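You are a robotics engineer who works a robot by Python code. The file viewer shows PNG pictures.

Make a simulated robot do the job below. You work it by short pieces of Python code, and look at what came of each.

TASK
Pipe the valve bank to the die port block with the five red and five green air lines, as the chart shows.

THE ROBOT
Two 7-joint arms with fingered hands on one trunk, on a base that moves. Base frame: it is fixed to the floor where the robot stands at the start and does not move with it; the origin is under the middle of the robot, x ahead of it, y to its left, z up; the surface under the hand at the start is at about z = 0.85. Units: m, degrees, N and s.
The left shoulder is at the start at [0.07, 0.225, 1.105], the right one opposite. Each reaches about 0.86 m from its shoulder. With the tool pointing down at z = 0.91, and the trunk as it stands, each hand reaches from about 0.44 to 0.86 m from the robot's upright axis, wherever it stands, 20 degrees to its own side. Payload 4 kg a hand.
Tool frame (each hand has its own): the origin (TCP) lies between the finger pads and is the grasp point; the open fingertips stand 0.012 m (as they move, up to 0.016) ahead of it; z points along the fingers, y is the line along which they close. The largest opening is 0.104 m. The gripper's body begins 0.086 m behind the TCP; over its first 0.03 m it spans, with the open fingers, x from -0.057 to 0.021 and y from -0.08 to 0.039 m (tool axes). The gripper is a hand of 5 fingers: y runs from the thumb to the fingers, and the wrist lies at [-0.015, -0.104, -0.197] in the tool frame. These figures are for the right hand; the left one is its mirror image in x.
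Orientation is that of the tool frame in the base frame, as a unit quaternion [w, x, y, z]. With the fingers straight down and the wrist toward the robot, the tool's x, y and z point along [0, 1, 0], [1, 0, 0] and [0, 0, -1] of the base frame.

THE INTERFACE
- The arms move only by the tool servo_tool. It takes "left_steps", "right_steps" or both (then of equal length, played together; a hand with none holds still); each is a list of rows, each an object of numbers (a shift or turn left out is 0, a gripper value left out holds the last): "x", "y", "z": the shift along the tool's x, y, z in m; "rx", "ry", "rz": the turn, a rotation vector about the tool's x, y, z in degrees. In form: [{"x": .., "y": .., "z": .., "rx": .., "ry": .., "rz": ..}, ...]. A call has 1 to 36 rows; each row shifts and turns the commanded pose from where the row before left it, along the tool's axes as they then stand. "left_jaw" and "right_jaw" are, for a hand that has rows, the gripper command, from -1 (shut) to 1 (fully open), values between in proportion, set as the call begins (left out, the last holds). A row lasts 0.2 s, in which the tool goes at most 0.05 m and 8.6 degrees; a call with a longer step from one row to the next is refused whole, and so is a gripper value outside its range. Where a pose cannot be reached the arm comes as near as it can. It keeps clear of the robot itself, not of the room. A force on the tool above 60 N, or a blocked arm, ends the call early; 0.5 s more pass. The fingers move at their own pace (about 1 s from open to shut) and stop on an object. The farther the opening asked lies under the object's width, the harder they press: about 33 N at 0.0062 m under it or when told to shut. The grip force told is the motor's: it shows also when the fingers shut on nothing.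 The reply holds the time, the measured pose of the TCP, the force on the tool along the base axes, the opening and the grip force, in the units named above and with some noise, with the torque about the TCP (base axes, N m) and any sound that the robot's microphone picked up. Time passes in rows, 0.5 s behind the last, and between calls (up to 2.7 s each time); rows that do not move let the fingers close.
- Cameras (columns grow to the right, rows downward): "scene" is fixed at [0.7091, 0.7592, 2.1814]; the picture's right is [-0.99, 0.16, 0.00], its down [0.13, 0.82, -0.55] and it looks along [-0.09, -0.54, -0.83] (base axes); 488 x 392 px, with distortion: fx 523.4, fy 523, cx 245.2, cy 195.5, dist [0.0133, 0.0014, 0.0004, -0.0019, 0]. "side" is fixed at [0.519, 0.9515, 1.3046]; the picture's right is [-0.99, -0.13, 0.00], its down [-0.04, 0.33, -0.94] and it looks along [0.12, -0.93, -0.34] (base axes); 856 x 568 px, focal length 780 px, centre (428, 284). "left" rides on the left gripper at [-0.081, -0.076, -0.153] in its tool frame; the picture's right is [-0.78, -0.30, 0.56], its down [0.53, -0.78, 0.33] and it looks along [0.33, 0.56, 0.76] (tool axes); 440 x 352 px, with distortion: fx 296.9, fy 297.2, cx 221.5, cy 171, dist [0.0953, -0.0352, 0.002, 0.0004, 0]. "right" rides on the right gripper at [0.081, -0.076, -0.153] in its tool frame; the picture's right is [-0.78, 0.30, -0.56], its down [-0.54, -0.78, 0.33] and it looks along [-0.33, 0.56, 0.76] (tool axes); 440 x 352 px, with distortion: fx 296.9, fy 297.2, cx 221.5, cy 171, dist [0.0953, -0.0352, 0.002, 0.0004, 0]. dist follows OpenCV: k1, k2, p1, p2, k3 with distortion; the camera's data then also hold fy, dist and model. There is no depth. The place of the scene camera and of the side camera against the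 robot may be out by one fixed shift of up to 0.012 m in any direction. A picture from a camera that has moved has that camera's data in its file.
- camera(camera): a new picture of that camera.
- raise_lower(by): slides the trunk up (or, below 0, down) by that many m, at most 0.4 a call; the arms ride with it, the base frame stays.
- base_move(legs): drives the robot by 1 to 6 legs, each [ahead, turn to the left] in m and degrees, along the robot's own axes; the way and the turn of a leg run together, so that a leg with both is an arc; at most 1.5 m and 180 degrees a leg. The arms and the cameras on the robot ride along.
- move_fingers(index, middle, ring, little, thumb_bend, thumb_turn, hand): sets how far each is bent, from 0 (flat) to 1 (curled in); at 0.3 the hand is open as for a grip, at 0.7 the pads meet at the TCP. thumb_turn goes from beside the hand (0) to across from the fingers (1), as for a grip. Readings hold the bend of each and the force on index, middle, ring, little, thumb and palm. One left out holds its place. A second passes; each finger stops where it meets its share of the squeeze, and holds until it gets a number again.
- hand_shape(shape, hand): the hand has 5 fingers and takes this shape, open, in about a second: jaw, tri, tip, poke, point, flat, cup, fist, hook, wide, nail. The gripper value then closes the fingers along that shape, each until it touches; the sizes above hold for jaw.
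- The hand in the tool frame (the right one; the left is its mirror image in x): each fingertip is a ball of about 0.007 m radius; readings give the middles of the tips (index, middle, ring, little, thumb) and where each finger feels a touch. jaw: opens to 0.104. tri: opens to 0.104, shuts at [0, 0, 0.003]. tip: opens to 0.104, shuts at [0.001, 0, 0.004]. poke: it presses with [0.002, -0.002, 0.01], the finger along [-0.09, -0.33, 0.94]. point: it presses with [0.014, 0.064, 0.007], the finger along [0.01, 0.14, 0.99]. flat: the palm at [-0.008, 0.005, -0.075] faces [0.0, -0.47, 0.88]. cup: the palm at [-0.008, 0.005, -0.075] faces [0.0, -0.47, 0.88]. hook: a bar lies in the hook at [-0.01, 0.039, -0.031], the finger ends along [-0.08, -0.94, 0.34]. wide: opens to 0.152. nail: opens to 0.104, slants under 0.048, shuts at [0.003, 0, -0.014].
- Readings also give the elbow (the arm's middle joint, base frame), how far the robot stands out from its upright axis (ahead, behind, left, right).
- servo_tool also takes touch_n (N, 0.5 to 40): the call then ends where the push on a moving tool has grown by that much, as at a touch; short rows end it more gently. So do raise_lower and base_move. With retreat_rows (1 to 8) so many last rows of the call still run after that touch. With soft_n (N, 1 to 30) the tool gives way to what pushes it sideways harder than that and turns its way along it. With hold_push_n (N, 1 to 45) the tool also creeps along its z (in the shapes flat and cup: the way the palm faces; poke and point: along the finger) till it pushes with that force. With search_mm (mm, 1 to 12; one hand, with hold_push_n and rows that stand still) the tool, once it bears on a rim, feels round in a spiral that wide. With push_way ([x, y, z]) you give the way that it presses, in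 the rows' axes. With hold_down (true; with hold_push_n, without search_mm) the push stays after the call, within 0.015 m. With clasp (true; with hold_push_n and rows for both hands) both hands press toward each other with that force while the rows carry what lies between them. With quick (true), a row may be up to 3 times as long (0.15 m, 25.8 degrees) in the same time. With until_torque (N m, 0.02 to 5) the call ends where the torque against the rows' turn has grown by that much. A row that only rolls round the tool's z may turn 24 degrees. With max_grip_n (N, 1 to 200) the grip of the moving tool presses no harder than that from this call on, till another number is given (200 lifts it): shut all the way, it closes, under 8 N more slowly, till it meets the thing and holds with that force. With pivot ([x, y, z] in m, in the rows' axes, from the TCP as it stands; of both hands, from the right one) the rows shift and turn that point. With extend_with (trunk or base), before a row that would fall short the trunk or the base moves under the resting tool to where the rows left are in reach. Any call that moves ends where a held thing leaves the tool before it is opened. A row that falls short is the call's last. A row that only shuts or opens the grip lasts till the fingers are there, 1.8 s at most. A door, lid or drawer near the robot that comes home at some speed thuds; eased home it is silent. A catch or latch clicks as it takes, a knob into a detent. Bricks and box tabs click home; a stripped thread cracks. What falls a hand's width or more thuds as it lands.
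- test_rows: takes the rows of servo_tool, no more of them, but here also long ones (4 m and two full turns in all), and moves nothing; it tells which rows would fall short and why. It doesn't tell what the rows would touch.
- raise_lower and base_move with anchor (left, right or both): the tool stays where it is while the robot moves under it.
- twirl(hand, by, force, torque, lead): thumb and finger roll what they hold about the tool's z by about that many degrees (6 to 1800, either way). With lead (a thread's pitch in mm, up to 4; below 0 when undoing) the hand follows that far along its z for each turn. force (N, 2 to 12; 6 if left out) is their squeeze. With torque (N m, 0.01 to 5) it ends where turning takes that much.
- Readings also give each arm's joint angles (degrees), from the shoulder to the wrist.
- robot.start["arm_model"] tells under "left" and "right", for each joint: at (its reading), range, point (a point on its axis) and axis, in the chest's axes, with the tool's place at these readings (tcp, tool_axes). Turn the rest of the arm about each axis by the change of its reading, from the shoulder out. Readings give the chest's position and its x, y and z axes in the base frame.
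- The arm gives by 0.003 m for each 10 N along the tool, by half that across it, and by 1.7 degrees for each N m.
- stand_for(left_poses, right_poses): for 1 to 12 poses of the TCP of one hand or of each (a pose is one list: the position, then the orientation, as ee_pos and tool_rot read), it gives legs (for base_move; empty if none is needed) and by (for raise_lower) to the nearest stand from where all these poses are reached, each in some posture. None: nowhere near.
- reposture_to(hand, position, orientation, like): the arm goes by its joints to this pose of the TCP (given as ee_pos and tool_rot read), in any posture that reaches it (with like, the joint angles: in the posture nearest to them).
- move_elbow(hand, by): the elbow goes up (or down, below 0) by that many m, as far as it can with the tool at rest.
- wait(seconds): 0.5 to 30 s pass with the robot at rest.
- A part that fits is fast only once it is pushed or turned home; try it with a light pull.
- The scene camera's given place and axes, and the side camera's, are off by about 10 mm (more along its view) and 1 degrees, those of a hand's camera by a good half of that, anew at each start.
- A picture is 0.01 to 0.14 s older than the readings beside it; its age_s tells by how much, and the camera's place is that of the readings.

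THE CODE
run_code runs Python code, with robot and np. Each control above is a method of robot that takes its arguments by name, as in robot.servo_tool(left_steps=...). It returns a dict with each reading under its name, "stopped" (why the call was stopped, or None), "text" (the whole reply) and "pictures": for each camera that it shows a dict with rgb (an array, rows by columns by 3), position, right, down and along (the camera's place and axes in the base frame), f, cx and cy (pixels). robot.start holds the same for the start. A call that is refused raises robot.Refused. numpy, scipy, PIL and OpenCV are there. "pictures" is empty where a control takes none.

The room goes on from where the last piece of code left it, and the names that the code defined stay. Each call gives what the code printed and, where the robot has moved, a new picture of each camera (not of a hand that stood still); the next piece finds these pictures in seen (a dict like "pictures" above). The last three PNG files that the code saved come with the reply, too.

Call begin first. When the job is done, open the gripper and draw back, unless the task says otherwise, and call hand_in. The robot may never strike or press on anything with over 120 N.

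Request:
begin()

```text
The code runs in /workdir/runs/start0.
time_s: 0.0
left_ee_pos: [0.4668, 0.2025, 1.0813]
left_tool_rot: [0.0, 0.707, 0.707, 0.0]
left_ft_force: [0.7, 0.0, 1.3]
left_torque: [-0.03, 0.0, 0.03]
left_grip_width: 0.1038
left_finger_force: 0.1
left_shape: jaw
left_bend: [0.3, 0.3, 0.3, 0.3, 0.3, 0.97]
left_finger forces: [0.0, 0.0, 0.1, 0.0, 0.1, 0.0]
left_fingertips: [[-0.0065, 0.0587, 0.0036], [0.0117, 0.0587, 0.0039], [0.0283, 0.0593, -0.0003], [0.0425, 0.0564, -0.0191], [0.0006, -0.059, 0.0017]]
left_joint angles: [81.2, 45.9, -41.4, 123.1, 69.4, -115.2, 59.2]
left_elbow: [0.3104, 0.4524, 1.0801]
right_ee_pos: [0.56, -0.1724, 1.1458]
right_tool_rot: [0.0, 0.706, 0.708, 0.0]
right_ft_force: [1.1, -0.4, -0.4]
right_torque: [0.0, -0.01, 0.01]
right_grip_width: 0.1033
right_finger_force: 0.0
right_shape: jaw
right_bend: [0.3, 0.3, 0.3, 0.3, 0.3, 0.97]
right_finger forces: [0.0, 0.0, 0.0, 0.0, 0.1, 0.0]
right_fingertips: [[0.0068, 0.0577, 0.0027], [-0.0102, 0.0593, 0.0038], [-0.0273, 0.0587, 0.0008], [-0.0426, 0.0572, -0.0188], [0.0006, -0.0589, 0.0027]]
right_joint angles: [97.4, 35.8, -55.4, 97.0, -112.6, 107.7, -129.7]
right_elbow: [0.3431, -0.4039, 1.1522]
trunk travel left (down, up): [-0.6, 0.34]
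robot x, y, heading: [-0.0021, 0.0022, -0.1]
stands out: [0.635, 0.27, 0.53, 0.485]
chest position: [0.0001, 0.0005, 1.1037]
chest axes: [[1.0, 0.0, -0.0002], [0.0, 1.0, 0.0], [0.0002, 0.0, 1.0]]
at 0 s; pictures: scene, right, left, side
```

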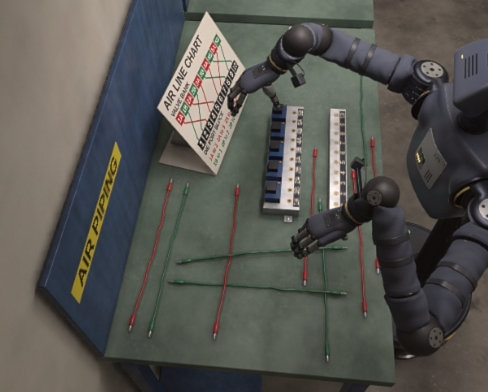

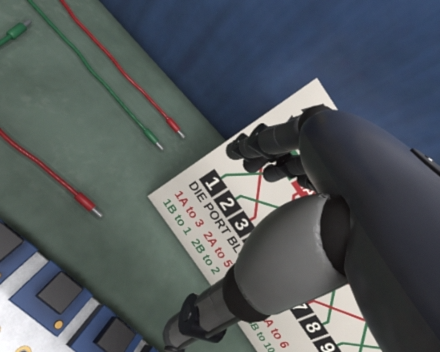

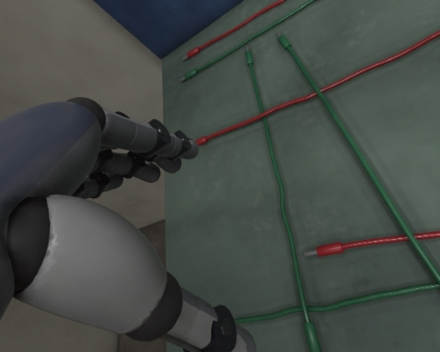

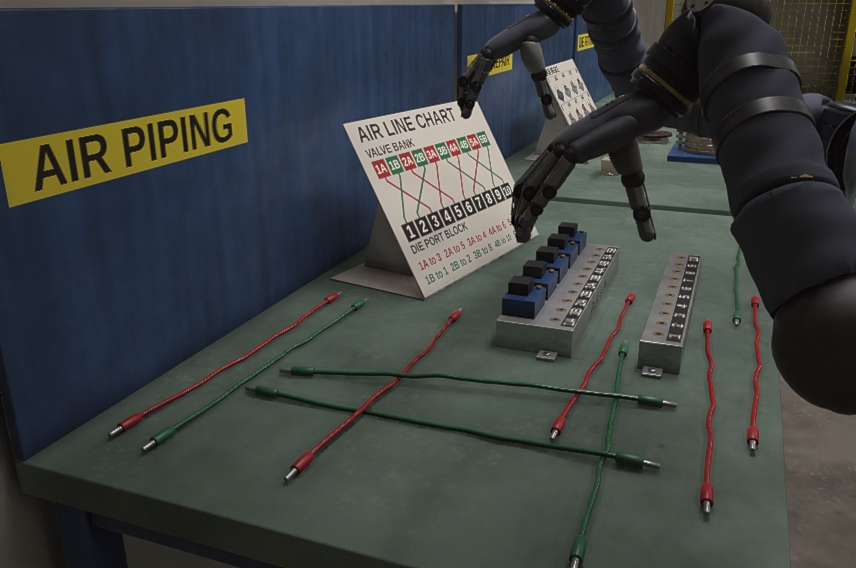

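```python
from PIL import Image
import cv2, os, json
print(os.getcwd())
print(robot.start.keys())
P=robot.start['pictures']
for k,v in P.items():
    print(k,{a:(b if a!='rgb' else b.shape) for a,b in v.items()})
print(robot.start['arm_model'])
def save(name,img,s=2,crop=None):
    if crop: img=img[crop[1]:crop[3],crop[0]:crop[2]]
    im=cv2.resize(img,None,fx=s,fy=s,interpolation=cv2.INTER_CUBIC)
    Image.fromarray(im).save(name)
save('a.png',P['side']['rgb'],4,(330,90,730,390))
save('b.png',P['scene']['rgb'],3)
```

```text
/workdir/runs/start0
dict_keys(['stopped', 'text', 'time_s', 'left_ee_pos', 'left_tool_rot', 'left_ft_force', 'left_torque', 'left_grip_width', 'left_finger_force', 'left_shape', 'left_bend', 'left_finger forces', 'left_fingertips', 'left_joint angles', 'left_elbow', 'right_ee_pos', 'right_tool_rot', 'right_ft_force', 'right_torque', 'right_grip_width', 'right_finger_force', 'right_shape', 'right_bend', 'right_finger forces', 'right_fingertips', 'right_joint angles', 'right_elbow', 'trunk travel left (down, up)', 'robot x, y, heading', 'stands out', 'chest position', 'chest axes', 'pictures', 'arm_model'])
scene {'position': array([0.7091, 0.7592, 2.1814]), 'right': array([-0.9871,  0.1598,  0.    ]), 'down': array([ 0.1333,  0.8233, -0.5518]), 'along': array([-0.0882, -0.5447, -0.834 ]), 'f': 523.4, 'cx': 245.2, 'cy': 195.5, 'fy': 523.0, 'dist': array([ 0.0133,  0.0014,  0.0004, -0.0019,  0.    ]), 'model': 'radial', 'age_s': 0.09, 'rgb': (392, 488, 3)}
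right {'position': array([ 0.4829, -0.0916,  1.2988]), 'right': array([ 0.2978, -0.7753,  0.557 ]), 'down': array([-0.7765, -0.5361, -0.3312]), 'along': array([ 0.5553, -0.3339, -0.7617]), 'f': 296.9, 'cx': 221.5, 'cy': 171.0, 'fy': 297.2, 'dist': array([ 0.0953, -0.0352,  0.002 ,  0.0004,  0.    ]), 'model': 'radial', 'age_s': 0.02, 'rgb': (352, 440, 3)}
left {'position': array([0.3902, 0.1204, 1.2359]), 'right': array([-0.2977, -0.7752, -0.5572]), 'down': array([-0.7777,  0.5354, -0.3296]), 'along': array([ 0.5538,  0.3352, -0.7623]), 'f': 296.9, 'cx': 221.5, 'cy': 171.0, 'fy': 297.2, 'dist': array([ 0.0953, -0.0352,  0.002 ,  0.0004,  0.    ]), 'model': 'radial', 'age_s': 0.045, 'rgb': (352, 440, 3)}
side {'position': array([0.519 , 0.9515, 1.3046]), 'right': array([-0.9918, -0.128 ,  0.    ]), 'down': array([-0.0431,  0.3341, -0.9416]), 'along': array([ 0.1206, -0.9338, -0.3368]), 'f': 780.3, 'cx': 428.0, 'cy': 284.0, 'age_s': 0.085, 'rgb': (568, 856, 3)}
{'left': {'at': [81.18, 45.87, -41.41, 123.1, 69.37, -115.17, 59.25], 'range': [[-66.0, 170.0], [-23.0, 147.0], [-147.0, 147.0], [2.0, 144.0], [-164.0, 164.0], [-115.0, 115.0], [-172.0, 172.0]], 'point': [[0.0698, 0.155, 0.0001], [0.0698, 0.225, 0.0001], [0.1379, 0.296, -0.0105], [0.3085, 0.4526, -0.0217], [0.3377, 0.3824, 0.0451], [0.3616, 0.2185, 0.1754], [0.3948, 0.2185, 0.1315]], 'axis': [[0.0, -1.0, 0.0], [0.1532, 0.0, 0.9882], [-0.6881, -0.7177, 0.1067], [0.4306, -0.5222, -0.7362], [-0.1135, 0.7778, -0.6181], [-0.6863, -0.5113, -0.5173], [-0.602, 0.0, 0.7985]], 'slides': [False, False, False, False, False, False, False], 'tcp': [0.4661, 0.2035, -0.0218], 'tool_axes': [[0.0, 1.0, 0.0], [1.0, 0.0, 0.0002], [0.0002, 0.0, -1.0]]}, 'right': {'at': [97.4, 35.85, -55.36, 97.03, -112.56, 107.65, -129.66], 'range': [[-66.0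, 170.0], [-23.0, 147.0], [-147.0, 147.0], [2.0, 144.0], [-164.0, 164.0], [-115.0, 115.0], [-172.0, 172.0]], 'point': [[0.0698, -0.155, 0.0001], [0.0698, -0.225, 0.0001], [0.1494, -0.283, 0.0104], [0.3431, -0.405, 0.0471], [0.3901, -0.3422, 0.1111], [0.454, -0.1875, 0.2393], [0.4871, -0.1875, 0.1954]], 'axis': [[0.0, -1.0, 0.0], [0.1291, 0.0, -0.9916], [0.8038, -0.5856, 0.1046], [-0.4363, -0.4607, 0.7729], [0.303, 0.7336, 0.6083], [-0.6151, 0.6381, -0.4631], [0.6017, 0.0004, -0.7987]], 'slides': [False, False, False, False, False, False, False], 'tcp': [0.5584, -0.1725, 0.042], 'tool_axes': [[-0.0004, 1.0, 0.0002], [1.0, 0.0004, -0.0001], [-0.0001, 0.0002, -1.0]]}}
at 0 s; pictures: a.png, b.png
```

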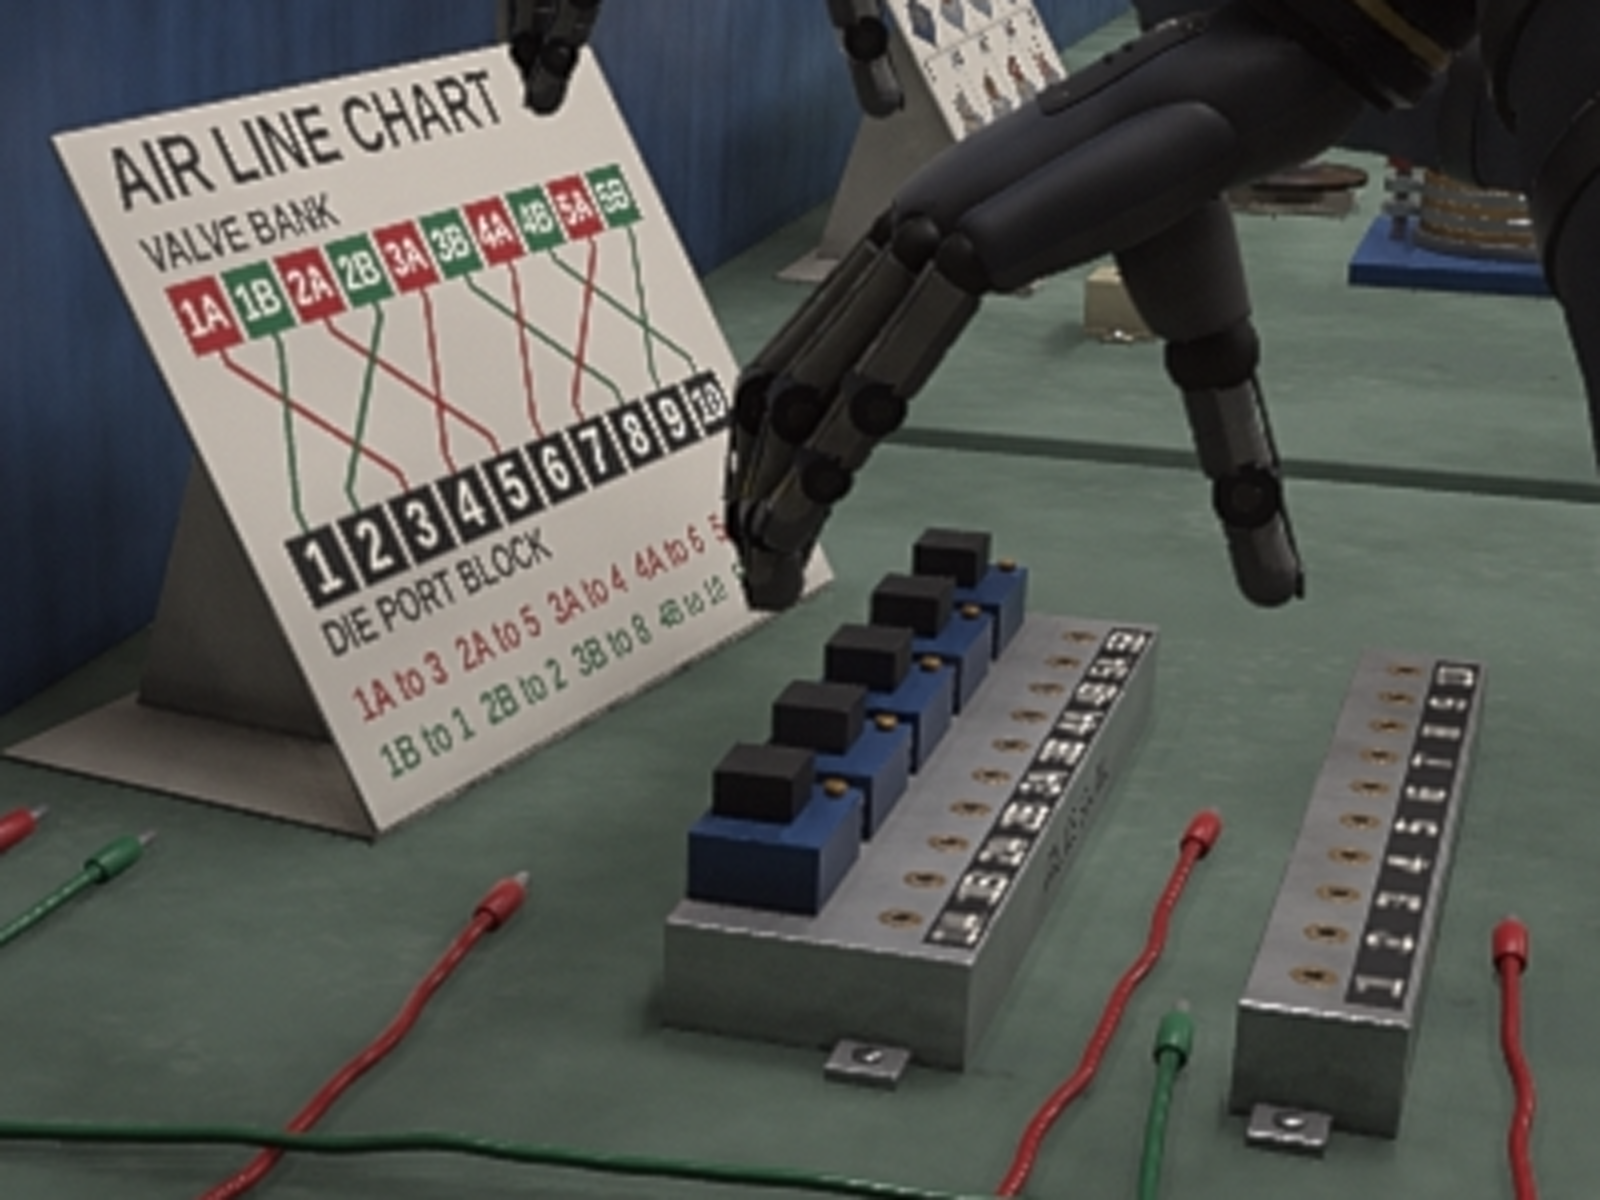

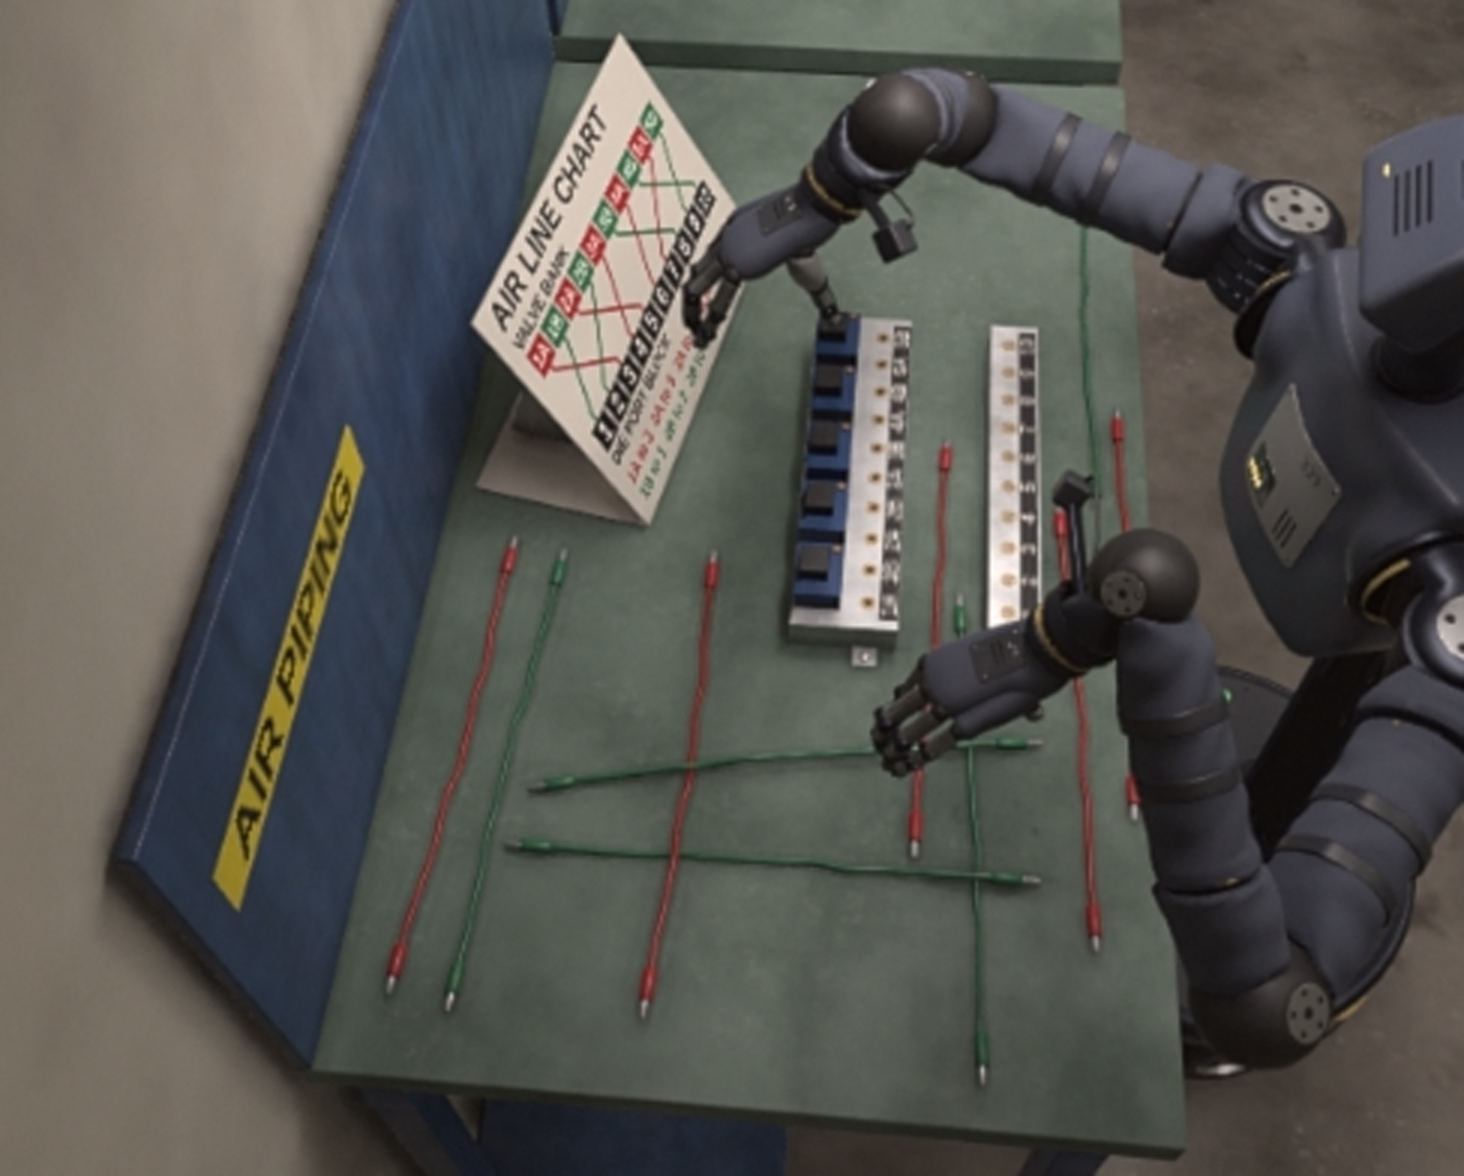

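```python
import time
from scipy.spatial.transform import Rotation as Rot
np.set_printoptions(precision=4,suppress=True,linewidth=160)
def Kd(c):
    K=np.array([[c['f'],0,c['cx']],[0,c.get('fy',c['f']),c['cy']],[0,0,1.]])
    return K,np.array(c.get('dist',np.zeros(5)),float)
def camR(c): return np.array([c['right'],c['down'],c['along']],float)
def ray(c,uv):
    K,d=Kd(c)
    p=cv2.undistortPoints(np.array(uv,float).reshape(1,1,2),K,d).ravel()
    v=camR(c).T@np.array([p[0],p[1],1.]); return np.array(c['position'],float),v/np.linalg.norm(v)
def proj(c,X):
    K,d=Kd(c); X=np.array(X,float).reshape(-1,3)
    Xc=(X-np.array(c['position']))@camR(c).T
    return cv2.projectPoints(Xc,np.zeros(3),np.zeros(3),K,d)[0].reshape(-1,2).squeeze()
def onz(c,uv,z):
    o,v=ray(c,uv); return o+v*(z-o[2])/v[2]
def tri(obs):
    A=np.zeros((3,3));b=np.zeros(3);rs=[]
    for c,uv in obs:
        o,v=ray(c,uv);M=np.eye(3)-np.outer(v,v);A+=M;b+=M@o;rs.append((o,M))
    X=np.linalg.solve(A,b)
    return X,[round(float(np.linalg.norm(M@(X-o))),4) for o,M in rs]
sc,sd=P['scene'],P['side']
def S(u,v): return (330+(u+.5)/4-.5,90+(v+.5)/4-.5)
def C(u,v): return ((u+.5)/3-.5,(v+.5)/3-.5)
for n,a,b in [('1A',S(900,917),C(868,602)),('5B',S(1079,636),C(883,338)),('d1',S(1313,975),C(1008,611)),('d10',S(1404,670),C(1008,345)),
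   ('r1 tip',(110,436),C(389,993)),('r1 sleeve',(131,421),C(396,962)),('r3 tip',(286,480),C(644,1016)),('r3 sl',(303,461),C(649,983)),('g tip',(659,467),C(1039,881)),('g sl',(629,461),C(1008,878)),('r5 tip',(707,514),C(1096,949)),('r5 sl',(707,494),C(1093,917)),('r3 far',S(500,905),C(712,574))]:
    print(n,tri([(sd,a),(sc,b)]))
```

```text
1A (array([ 0.4638, -0.0316,  0.911 ]), [0.0113, 0.0113])
5B (array([ 0.379 , -0.3624,  0.912 ]), [0.0122, 0.0122])
d1 (array([ 0.3329, -0.0022,  0.9093]), [0.0114, 0.0114])
d10 (array([ 0.2479, -0.3324,  0.9113]), [0.0123, 0.0123])
r1 tip (array([0.936 , 0.2737, 0.8771]), [0.0099, 0.0099])
r1 sleeve (array([0.9274, 0.2474, 0.8802]), [0.0082, 0.0082])
r3 tip (array([0.727 , 0.327 , 0.8759]), [0.0108, 0.0108])
r3 sl (array([0.7184, 0.3004, 0.8805]), [0.0099, 0.0099])
g tip (array([0.3664, 0.2573, 0.8736]), [0.0106, 0.0106])
g sl (array([0.394 , 0.251 , 0.8746]), [0.0115, 0.0115])
r5 tip (array([0.3329, 0.324 , 0.8691]), [0.0105, 0.0105])
r5 sl (array([0.3279, 0.2964, 0.8719]), [0.0104, 0.0104])
r3 far (array([ 0.6047, -0.1087,  0.8775]), [0.012, 0.012])
at 0 s; pictures: none, as the robot has not moved
```

```python
lib = r'''
import numpy as np, cv2, pickle
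from PIL import Image
from scipy.spatial.transform import Rotation as Rot
def q2R(q): return Rot.from_quat([q[1],q[2],q[3],q[0]]).as_matrix()
def R2q(R):
    q=Rot.from_matrix(R).as_quat(); return [float(q[3]),float(q[0]),float(q[1]),float(q[2])]
def unit(v): v=np.array(v,float); return v/np.linalg.norm(v)
def rotv(ax,deg): return Rot.from_rotvec(unit(ax)*np.radians(deg)).as_matrix()
ST={'r':None}
def upd(r):
    ST['r']=r; return r
def pose(h,r=None):
    r=r or ST['r']; return np.array(r[h+'_ee_pos'],float),q2R(r[h+'_tool_rot'])
def mkrows(p0,R0,p1,R1,step=0.04,astep=7.5,n=None):
    rv=Rot.from_matrix(R0.T@R1).as_rotvec()
    m=int(max(1,np.ceil(np.linalg.norm(p1-p0)/step),np.ceil(np.degrees(np.linalg.norm(rv))/astep)))
    n=max(n or 1,m)
    rows=[];R=R0.copy();dR=Rot.from_rotvec(rv/n).as_matrix();d=np.degrees(rv/n)
    for i in range(n):
        t=R.T@((p1-p0)/n)
        rows.append(dict(x=float(t[0]),y=float(t[1]),z=float(t[2]),rx=float(d[0]),ry=float(d[1]),rz=float(d[2])))
        R=R@dR
    return rows
def pathrows(p0,R0,wps,step=0.04,astep=7.5):
    rows=[]
    for p,R in wps:
        p=np.array(p,float); R=R0 if R is None else R
        rows+=mkrows(p0,R0,p,R,step,astep); p0,R0=p,R
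    return rows
'''
open('lib.py','w').write(lib); exec(lib)
upd(robot.start)
def brief(h,r=None):
    r=r or ST['r']
    print(h,'pos',np.array(r[h+'_ee_pos']),'F',r[h+'_ft_force'],'w',r[h+'_grip_width'],'ff',r[h+'_finger forces'],'stop',r['stopped'])
for sh in ['tip','nail','tri']:
    r=upd(robot.hand_shape(shape=sh,hand='left'))
    print(sh,r['left_bend'],r['left_fingertips'],r['left_grip_width'])
    r=upd(robot.servo_tool(left_steps=[{}]*4,left_jaw=-0.7))
    print(sh,r['left_bend'],r['left_fingertips'],r['left_grip_width'])
    save(sh+'.png',np.hstack([cv2.resize(r['pictures']['side']['rgb'][50:300,450:750],(422,352)),r['pictures']['left']['rgb']]),2)
print(r['text'])
```

```text
tip [0.31, 0.9, 0.92, 0.92, 0.3, 0.97] [[-0.0003, 0.0586, 0.0027], [0.0089, -0.0041, -0.0419], [0.0252, -0.008, -0.0496], [0.0351, -0.0093, -0.0553], [0.0006, -0.059, 0.0017]] 0.1031
tip [0.64, 0.93, 0.95, 0.96, 0.64, 1.0] [[-0.0005, 0.0137, 0.0044], [0.0094, -0.0038, -0.0468], [0.0246, -0.0068, -0.0543], [0.0373, -0.0078, -0.0627], [0.0003, -0.0148, 0.003]] 0.0146
Traceback (most recent call last):
  File "code3", line 43, in <module>
    save(sh+'.png',np.hstack([cv2.resize(r['pictures']['side']['rgb'][50:300,450:750],(422,352)),r['pictures']['left']['rgb']]),2)
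                                         ~~~~~~~~~~~~~^^^^^^^^
KeyError: 'side'
at 3 s; pictures: scene, left, side
```

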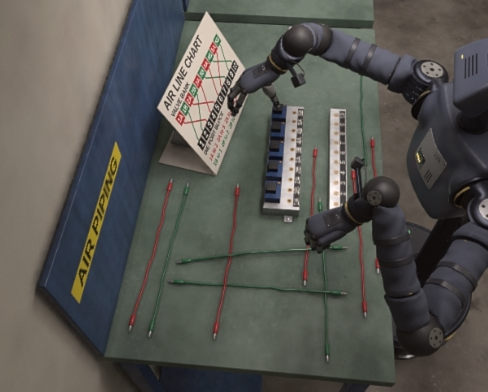

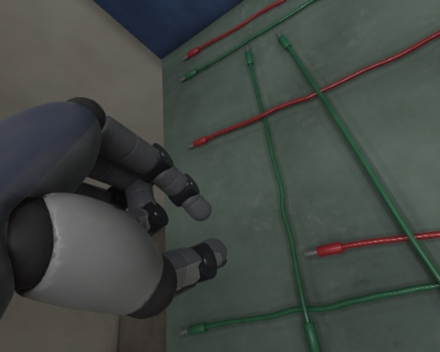

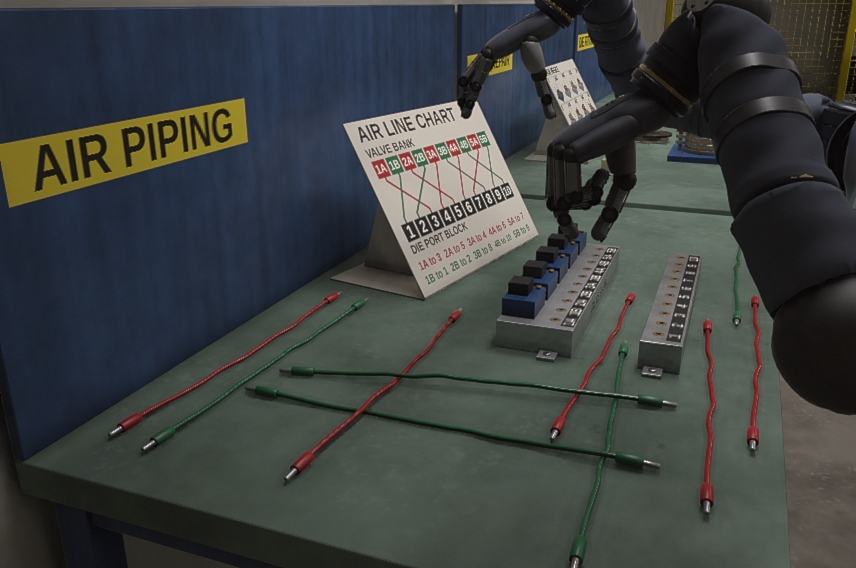

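```python
print(r['text']); print(r['pictures'].keys())
def cam(n): return robot.camera(camera=n)['pictures'][n]
for sh in ['tip','nail','tri']:
    r=upd(robot.hand_shape(shape=sh,hand='left'))
    print(sh,r['left_bend'],r['left_fingertips'],r['left_grip_width'])
    r=upd(robot.servo_tool(left_steps=[{}]*4,left_jaw=-0.75))
    print(sh,r['left_bend'],r['left_fingertips'],r['left_grip_width'])
    save(sh+'.png',np.hstack([cv2.resize(cam('side')['rgb'][50:300,450:750],(422,352)),cam('left')['rgb']]),2)
```

```text
time_s: 3.1
left_ee_pos: [0.4668, 0.2025, 1.0814]
left_tool_rot: [0.0, 0.707, 0.707, 0.0]
left_ft_force: [0.0, 0.1, -0.2]
left_mean force: [0.21, 0.0, -0.21]
left_torque: [-0.02, 0.0, -0.01]
left_grip_width: 0.0146
left_finger_force: 0.0
left_shape: tip
left_bend: [0.64, 0.93, 0.95, 0.96, 0.64, 1.0]
left_finger forces: [0.0, 0.0, 0.0, 0.0, 0.1, 0.0]
left_fingertips: [[-0.0005, 0.0137, 0.0044], [0.0094, -0.0038, -0.0468], [0.0246, -0.0068, -0.0543], [0.0373, -0.0078, -0.0627], [0.0003, -0.0148, 0.003]]
left_joint angles: [81.2, 45.9, -41.4, 123.1, 69.4, -115.2, 59.2]
left_elbow: [0.3104, 0.4524, 1.0801]
right_ee_pos: [0.5599, -0.1724, 1.1458]
right_tool_rot: [0.0, 0.706, 0.708, 0.0]
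right_ft_force: [-0.1, -0.5, 0.4]
right_mean force: [0.11, 0.05, -0.05]
right_torque: [-0.01, 0.0, -0.01]
right_grip_width: 0.1033
right_finger_force: 0.1
right_shape: jaw
right_bend: [0.3, 0.3, 0.3, 0.3, 0.3, 0.97]
right_finger forces: [0.1, 0.0, 0.1, 0.0, 0.1, 0.0]
right_fingertips: [[0.0068, 0.0577, 0.0027], [-0.0102, 0.0593, 0.0038], [-0.0273, 0.0587, 0.0008], [-0.0426, 0.0572, -0.0188], [0.0006, -0.0589, 0.0027]]
right_joint angles: [97.4, 35.8, -55.4, 97.0, -112.6, 107.7, -129.7]
right_elbow: [0.3431, -0.4039, 1.1522]
left joints allow a turn about the tool's z of: [210.0, -140.0]
trunk travel left (down, up): [-0.6, 0.34]
robot x, y, heading: [-0.0021, 0.0022, -0.1]
stands out: [0.635, 0.27, 0.53, 0.485]
chest position: [0.0001, 0.0005, 1.1037]
chest axes: [[1.0, 0.0, -0.0002], [0.0, 1.0, 0.0], [0.0002, 0.0, 1.0]]
dict_keys([])
tip [0.32, 0.93, 0.95, 0.96, 0.33, 0.98] [[0.0006, 0.0549, 0.0025], [0.0094, -0.0038, -0.0468], [0.0246, -0.0068, -0.0543], [0.0373, -0.0078, -0.0627], [-0.0003, -0.0584, 0.0025]] 0.0955
tip [0.65, 0.93, 0.95, 0.96, 0.65, 1.0] [[-0.001, 0.013, 0.0035], [0.0094, -0.0038, -0.0468], [0.0246, -0.0068, -0.0543], [0.0357, -0.0082, -0.062], [0.0005, -0.0152, 0.0022]] 0.013
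nail [0.31, 0.93, 0.95, 0.96, 0.33, 0.97] [[-0.0004, 0.0578, 0.0026], [0.0094, -0.0038, -0.0468], [0.0246, -0.0068, -0.0543], [0.0357, -0.0082, -0.062], [0.0, -0.059, 0.002]] 0.0981
nail [0.73, 0.93, 0.95, 0.96, 0.5, 1.0] [[-0.0031, 0.0137, -0.0127], [0.0094, -0.0038, -0.0468], [0.0246, -0.0068, -0.0543], [0.0356, -0.0083, -0.0612], [-0.003, -0.015, -0.0154]] 0.0128
tri [0.3, 0.33, 0.95, 0.96, 0.35, 0.98] [[-0.0082, 0.0579, 0.0035], [0.0109, 0.0545, 0.0039], [0.0246, -0.0068, -0.0543], [0.0356, -0.0083, -0.0612], [-0.001, -0.058, 0.0017]] 0.0945
tri [0.65, 0.65, 0.95, 0.96, 0.65, 1.0] [[-0.0082, 0.0129, 0.0045], [0.009, 0.0129, 0.0048], [0.0246, -0.0068, -0.0543], [0.0355, -0.0077, -0.0618], [0.0002, -0.0138, 0.0028]] 0.0126
at 13 s; pictures: scene, side, tip.png, nail.png, tri.png
```

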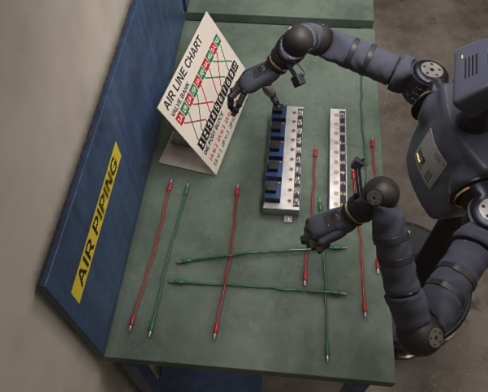

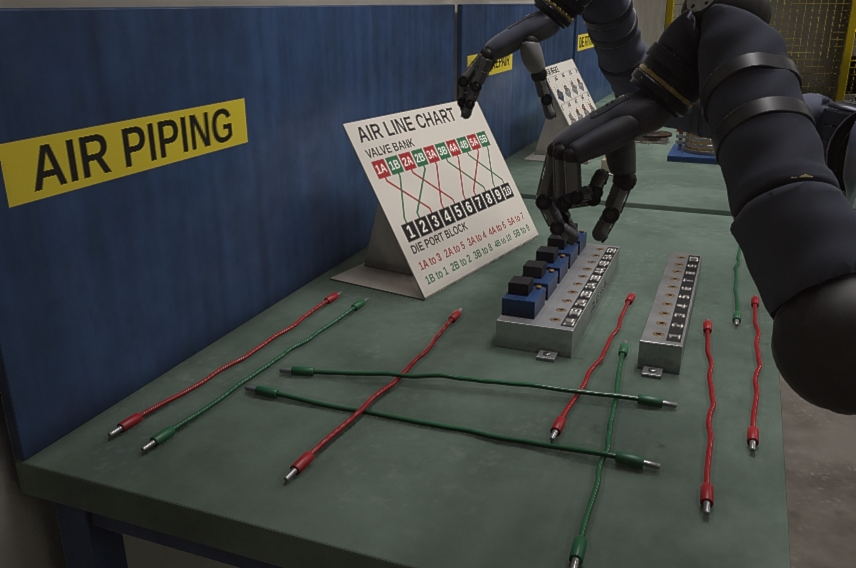

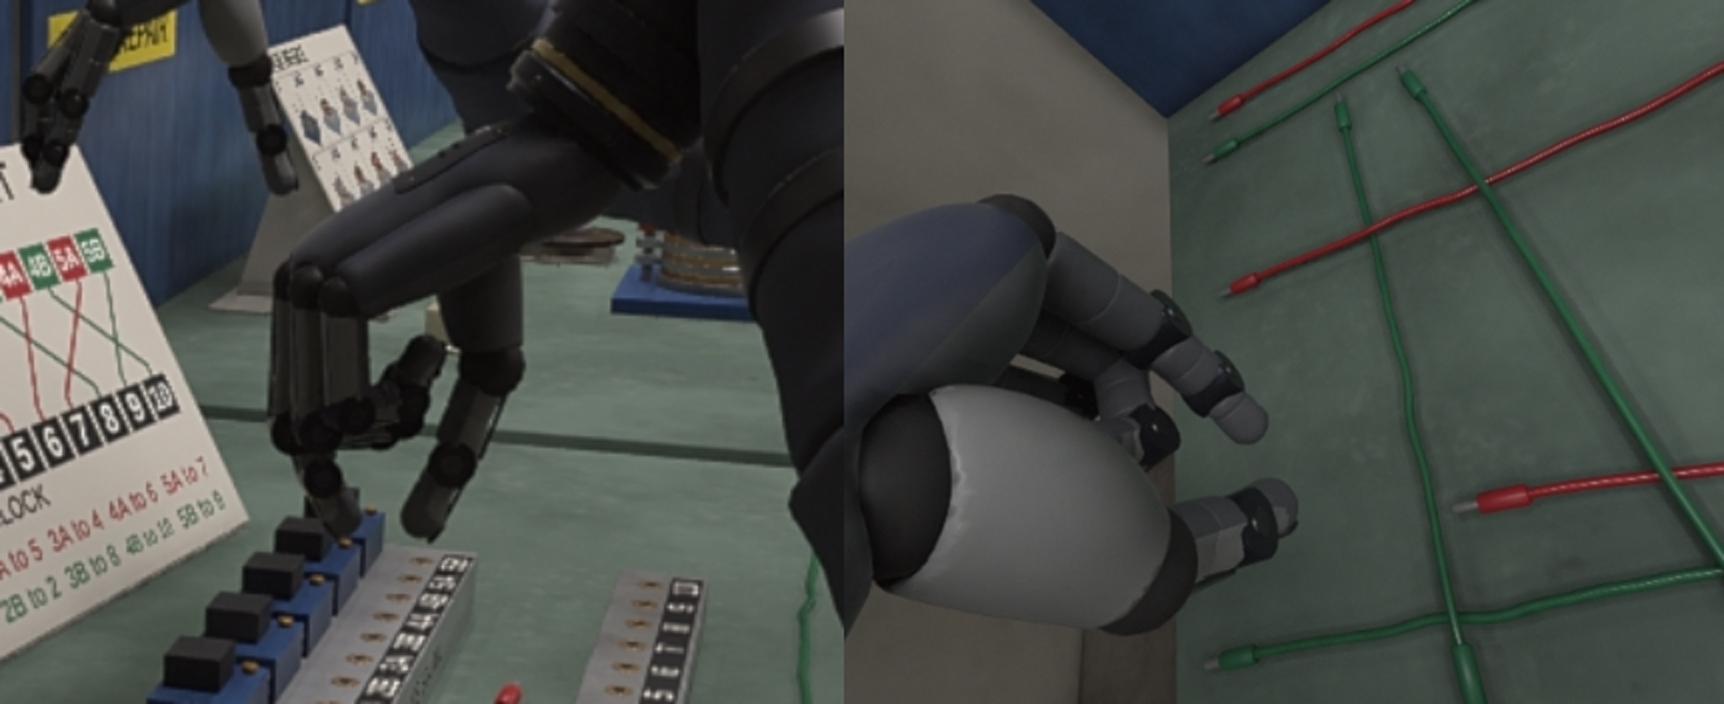

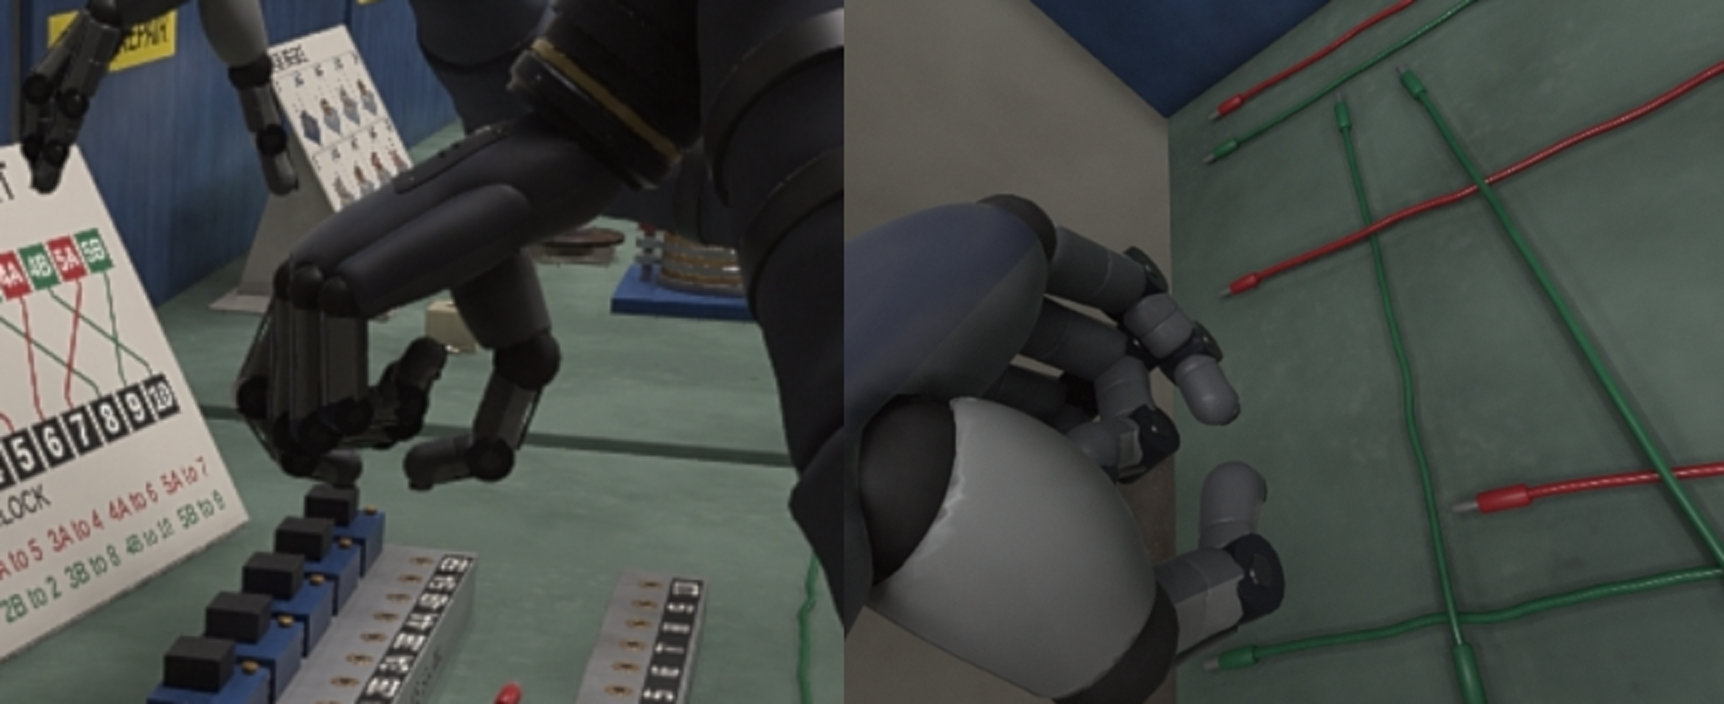

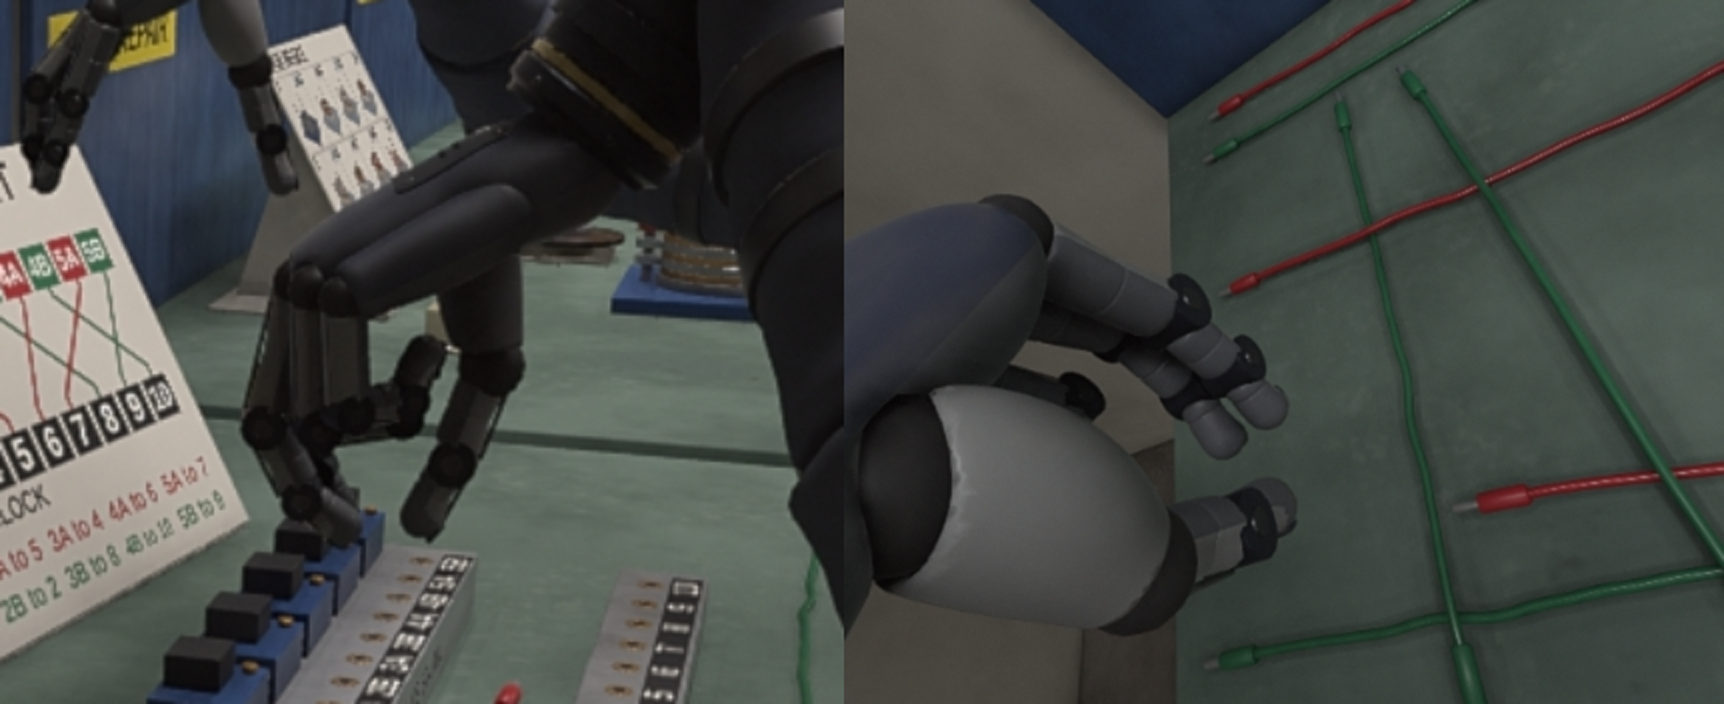

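```python
AM=robot.start['arm_model']
lib2=r'''
from scipy.optimize import least_squares
def rod(a,t):
    K=np.array([[0,-a[2],a[1]],[a[2],0,-a[0]],[-a[1],a[0],0]]); return np.eye(3)+np.sin(t)*K+(1-np.cos(t))*K@K
MD={h:dict(at=np.array(AM[h]['at']),rg=np.array(AM[h]['range']),pt=np.array(AM[h]['point']),ax=np.array([unit(a) for a in AM[h]['axis']]),tcp=np.array(AM[h]['tcp']),R=np.array(AM[h]['tool_axes']).T) for h in ('left','right')}
def chest(r=None):
    r=r or ST['r']; return np.array(r['chest position'],float),np.array(r['chest axes'],float).T
def fk(h,q,ch=None):
    m=MD[h]; cp,cR=ch or chest()
    R=cR.copy();t=cp.copy();pts=[];axs=[]
    for i in range(7):
        pts.append(R@m['pt'][i]+t);axs.append(R@m['ax'][i])
        Ri=rod(m['ax'][i],np.radians(q[i]-m['at'][i]))
        t=t+R@(m['pt'][i]-Ri@m['pt'][i]);R=R@Ri
    return R@m['tcp']+t,R@m['R'],np.array(pts),np.array(axs)
def ik(h,p,R,q0,ch=None,it=60,mar=2):
    m=MD[h];q=np.array(q0,float);lo=m['rg'][:,0]+mar;hi=m['rg'][:,1]-mar;q=np.clip(q,lo,hi)
    for k in range(it):
        pp,RR,pts,axs=fk(h,q,ch)
        e=np.r_[p-pp,0.3*Rot.from_matrix(R@RR.T).as_rotvec()]
        if np.linalg.norm(e)<3e-4: break
        J=np.vstack([np.cross(axs,pp-pts).T,0.3*axs.T])
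        act=np.ones(7)
        for _ in range(3):
            Ja=J*act;dq=np.degrees(Ja.T@np.linalg.solve(Ja@Ja.T+1e-4*np.eye(6),e))
            bad=((q<=lo+1e-6)&(dq<0))|((q>=hi-1e-6)&(dq>0))
            if not bad.any(): break
            act[bad]=0
        dq*=min(1,20/np.abs(dq).max()) if np.abs(dq).max()>0 else 1
        q=np.clip(q+dq,lo,hi)
    return q,np.linalg.norm(e),pts
'''
open('lib2.py','w').write(lib2); exec(lib2)
for h in ('left','right'):
    print(fk(h,ST['r'][h+'_joint angles'])[:3],pose(h))
# camera in tool
CAM={}
for h in ('left','right'):
    p,R=pose(h,robot.start);c=P[h]
    CAM[h]=(R.T@(c['position']-p),camR(c)@R); print(CAM[h])
print(robot.test_rows(left_steps=mkrows(*pose('left'),np.array([0.45,0.0,1.05]),rotv([0,0,1],-40)@rotv([0,1,0],-20)@pose('left')[1]))['text'])
```

```text
(array([0.4661, 0.2043, 1.0819]), array([[ 0.0002,  1.    , -0.0002],
       [ 1.    , -0.0002,  0.0008],
       [ 0.0008, -0.0002, -1.    ]]), array([[0.0699, 0.1555, 1.1038],
       [0.0699, 0.2255, 1.1038],
       [0.138 , 0.2965, 1.0932],
       [0.3085, 0.4532, 1.082 ],
       [0.3377, 0.383 , 1.1489],
       [0.3617, 0.2192, 1.2792],
       [0.3948, 0.2192, 1.2353]])) (array([0.4668, 0.2025, 1.0814]), array([[ 0.,  1.,  0.],
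       [ 1.,  0.,  0.],
       [ 0.,  0., -1.]]))
(array([ 0.5586, -0.1719,  1.1453]), array([[-0.0005,  1.    , -0.001 ],
       [ 1.    ,  0.0005, -0.0014],
       [-0.0014, -0.001 , -1.    ]]), array([[ 0.0699, -0.1545,  1.1038],
       [ 0.0699, -0.2245,  1.1038],
       [ 0.1496, -0.2824,  1.1141],
       [ 0.3434, -0.4043,  1.1507],
       [ 0.3904, -0.3414,  1.2147],
       [ 0.4544, -0.1866,  1.3427],
       [ 0.4874, -0.1867,  1.2988]])) (array([ 0.5599, -0.1724,  1.1458]), array([[-0.0028,  1.    ,  0.    ],
       [ 1.    ,  0.0028,  0.    ],
       [ 0.    ,  0.    , -1.    ]]))
(array([-0.0821, -0.0766, -0.1546]), array([[-0.7752, -0.2977,  0.5572],
       [ 0.5354, -0.7777,  0.3296],
       [ 0.3352,  0.5538,  0.7623]]))
(array([ 0.081 , -0.0769, -0.153 ]), array([[-0.7761,  0.2956, -0.557 ],
       [-0.5339, -0.778 ,  0.3312],
       [-0.3355,  0.5544,  0.7617]]))
every row is in reach
left fingertips at the last pose, as now bent (base frame): [[0.455, -0.014, 1.052], [0.466, -0.001, 1.052], [0.446, 0.036, 1.101], [0.451, 0.047, 1.107], [0.44, 0.009, 1.044]]
at 13 s; pictures: scene, side
```

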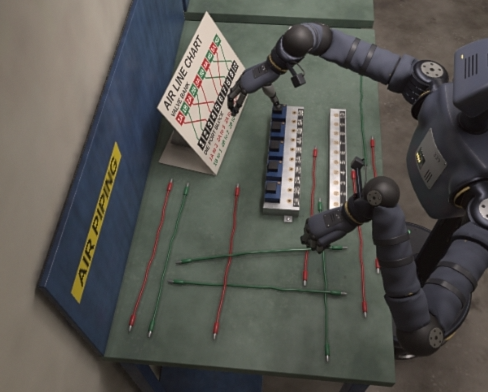

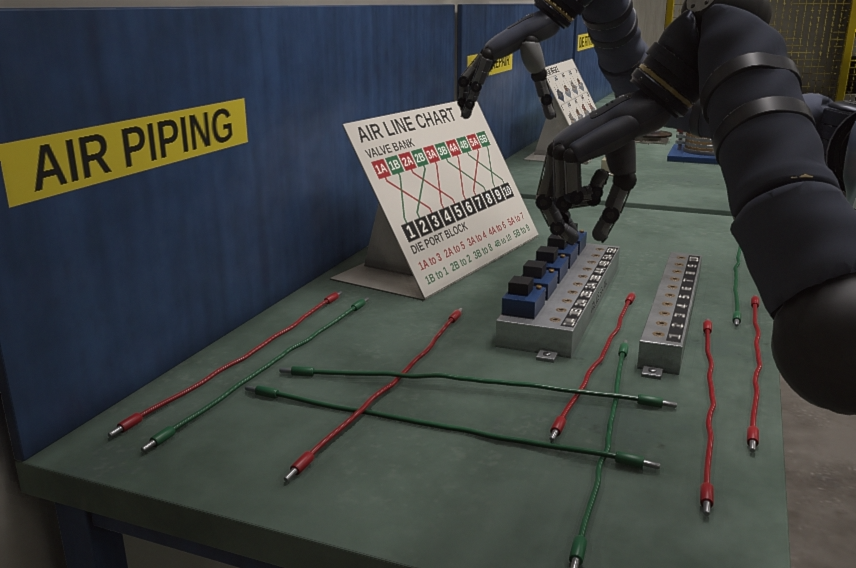

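```python
for n,a,b in [('chart bl',(425,298),C(648,524)),('chart tl',(343,124),C(472,322)),('table far-left',(20,465),C(316,1068)),('sol1',S(762,755),C(815,557))]:
    print(n,tri([(sd,a),(sc,b)]))
for uv in [(1185,1150),(1122,85),(316,1068),(553,62)]: print(onz(sc,C(*uv),0.86))
print(onz(sc,C(619,33),1.11))
lib3=r'''
CAM0={'left':(np.array([-0.081,-0.076,-0.153]),np.array([[-0.7755,-0.2967,0.5571],[0.5347,-0.7778,0.3304],[0.3353,0.5541,0.7620]])),
      'right':(np.array([0.081,-0.076,-0.153]),np.array([[-0.7755,0.2967,-0.5571],[-0.5347,-0.7778,0.3304],[-0.3353,0.5541,0.7620]]))}
def cam(n): return robot.camera(camera=n)['pictures'][n]
def servo(h,rows,jaw=None,**kw):
    r=None
    for i in range(0,len(rows),36):
        a={h+'_steps':rows[i:i+36]}
        if jaw is not None: a[h+'_jaw']=float(jaw)
        r=upd(robot.servo_tool(**a,**kw))
        if r['stopped']: print('STOPPED:',r['stopped']); break
    return r
def perr(h,p,R):
    p0,R0=pose(h); return float(np.linalg.norm(p0-p)),float(np.degrees(Rot.from_matrix(R0.T@R).magnitude()))
def test(h,wps):
    rows=pathrows(*pose(h),wps,step=0.1,astep=20)
    return robot.test_rows(**{h+'_steps':rows[:36]})['text']
def go(h,wps,jaw=None,step=0.04,astep=7.5,chk=True,**kw):
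    if chk:
        t=test(h,wps)
        if not t.startswith('every row is in reach'):
            print('NOT REACHABLE:',t); raise RuntimeError('reach')
    r=servo(h,pathrows(*pose(h),wps,step,astep),jaw,**kw)
    return r
def lookpose(h,target,vdir,dist,yaw,px=0.25):
    # the camera sees target along vdir; hand axis heads at yaw
    t,Rc=CAM0[h]; sg=1 if h=='left' else -1
    v=Rc.T@unit([sg*px,0,1]); vdir=unit(vdir)
    d=np.array([np.cos(np.radians(yaw)),np.sin(np.radians(yaw)),0])
    R=Rot.align_vectors([vdir,d],[v,[0,1,0]],weights=[np.inf,1])[0].as_matrix()
    return np.array(target)-vdir*dist-R@t,R
'''
open('lib3.py','w').write(lib3); exec(lib3)
ql=ST['r']['left_joint angles']
for tg,vd,dist,yaw in [([0.39,-0.05,0.9],[0,0,-1],0.36,-60),([0.39,-0.05,0.9],[0.3,-0.3,-1],0.36,-60),([0.39,-0.05,0.9],[0.3,-0.6,-1],0.36,-30),([0.36,-0.2,0.9],[0,-0.3,-1],0.36,-90),([0.36,-0.2,0.9],[0.3,-0.3,-1],0.36,-70)]:
    p,R=lookpose('left',tg,vd,dist,yaw)
    q,e,pts=ik('left',p,R,ql); print(p,np.round(q),round(e,4),pts[3],pts[5],test('left',[(p,R)])[:200].split('\n')[0])
```

```text
chart bl (array([ 0.659 , -0.1815,  0.8754]), [0.0112, 0.0112])
chart tl (array([ 0.7963, -0.2428,  1.1329]), [0.0095, 0.0095])
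table far-left (array([0.9999, 0.3285, 0.8726]), [0.0123, 0.0123])
sol1 (array([ 0.512 , -0.0608,  0.9562]), [0.0113, 0.0113])
[0.2963 0.4971 0.86  ]
[-0.041  -0.7863  0.86  ]
[0.9934 0.3161 0.86  ]
[ 0.6729 -0.9469  0.86  ]
[ 0.6057 -0.6605  1.11  ]
[ 0.4343 -0.0141  1.0797] [  92.    9.  -57.   86.   94. -112.   25.] 0.0 [0.3979 0.2588 1.1268] [0.4721 0.011  1.2988] every row is in reach
[0.385  0.035  1.0682] [  81.   25.  -44.  120.   89. -102.   31.] 0.0001 [0.3723 0.3546 1.0699] [0.3623 0.1204 1.2737] every row is in reach
[0.364  0.088  1.0258] [ 55.  47. -27. 137.  87. -87.  56.] 0.0002 [0.2705 0.4593 0.9839] [0.3283 0.2348 1.1906] every row is in reach
[ 0.4163 -0.1398  1.0696] [  88.   -6.  -54.   78.   91. -100.   -2.] 0.0 [0.3966 0.1755 1.1056] [ 0.4616 -0.0742  1.2786] every row is in reach
[ 0.3601 -0.1233  1.0723] [  88.   -1.  -55.  105.   79. -100.   31.] 0.0001 [0.3997 0.2042 1.1052] [ 0.3408 -0.045   1.2809] every row is in reach
at 13 s; pictures: scene, side
```

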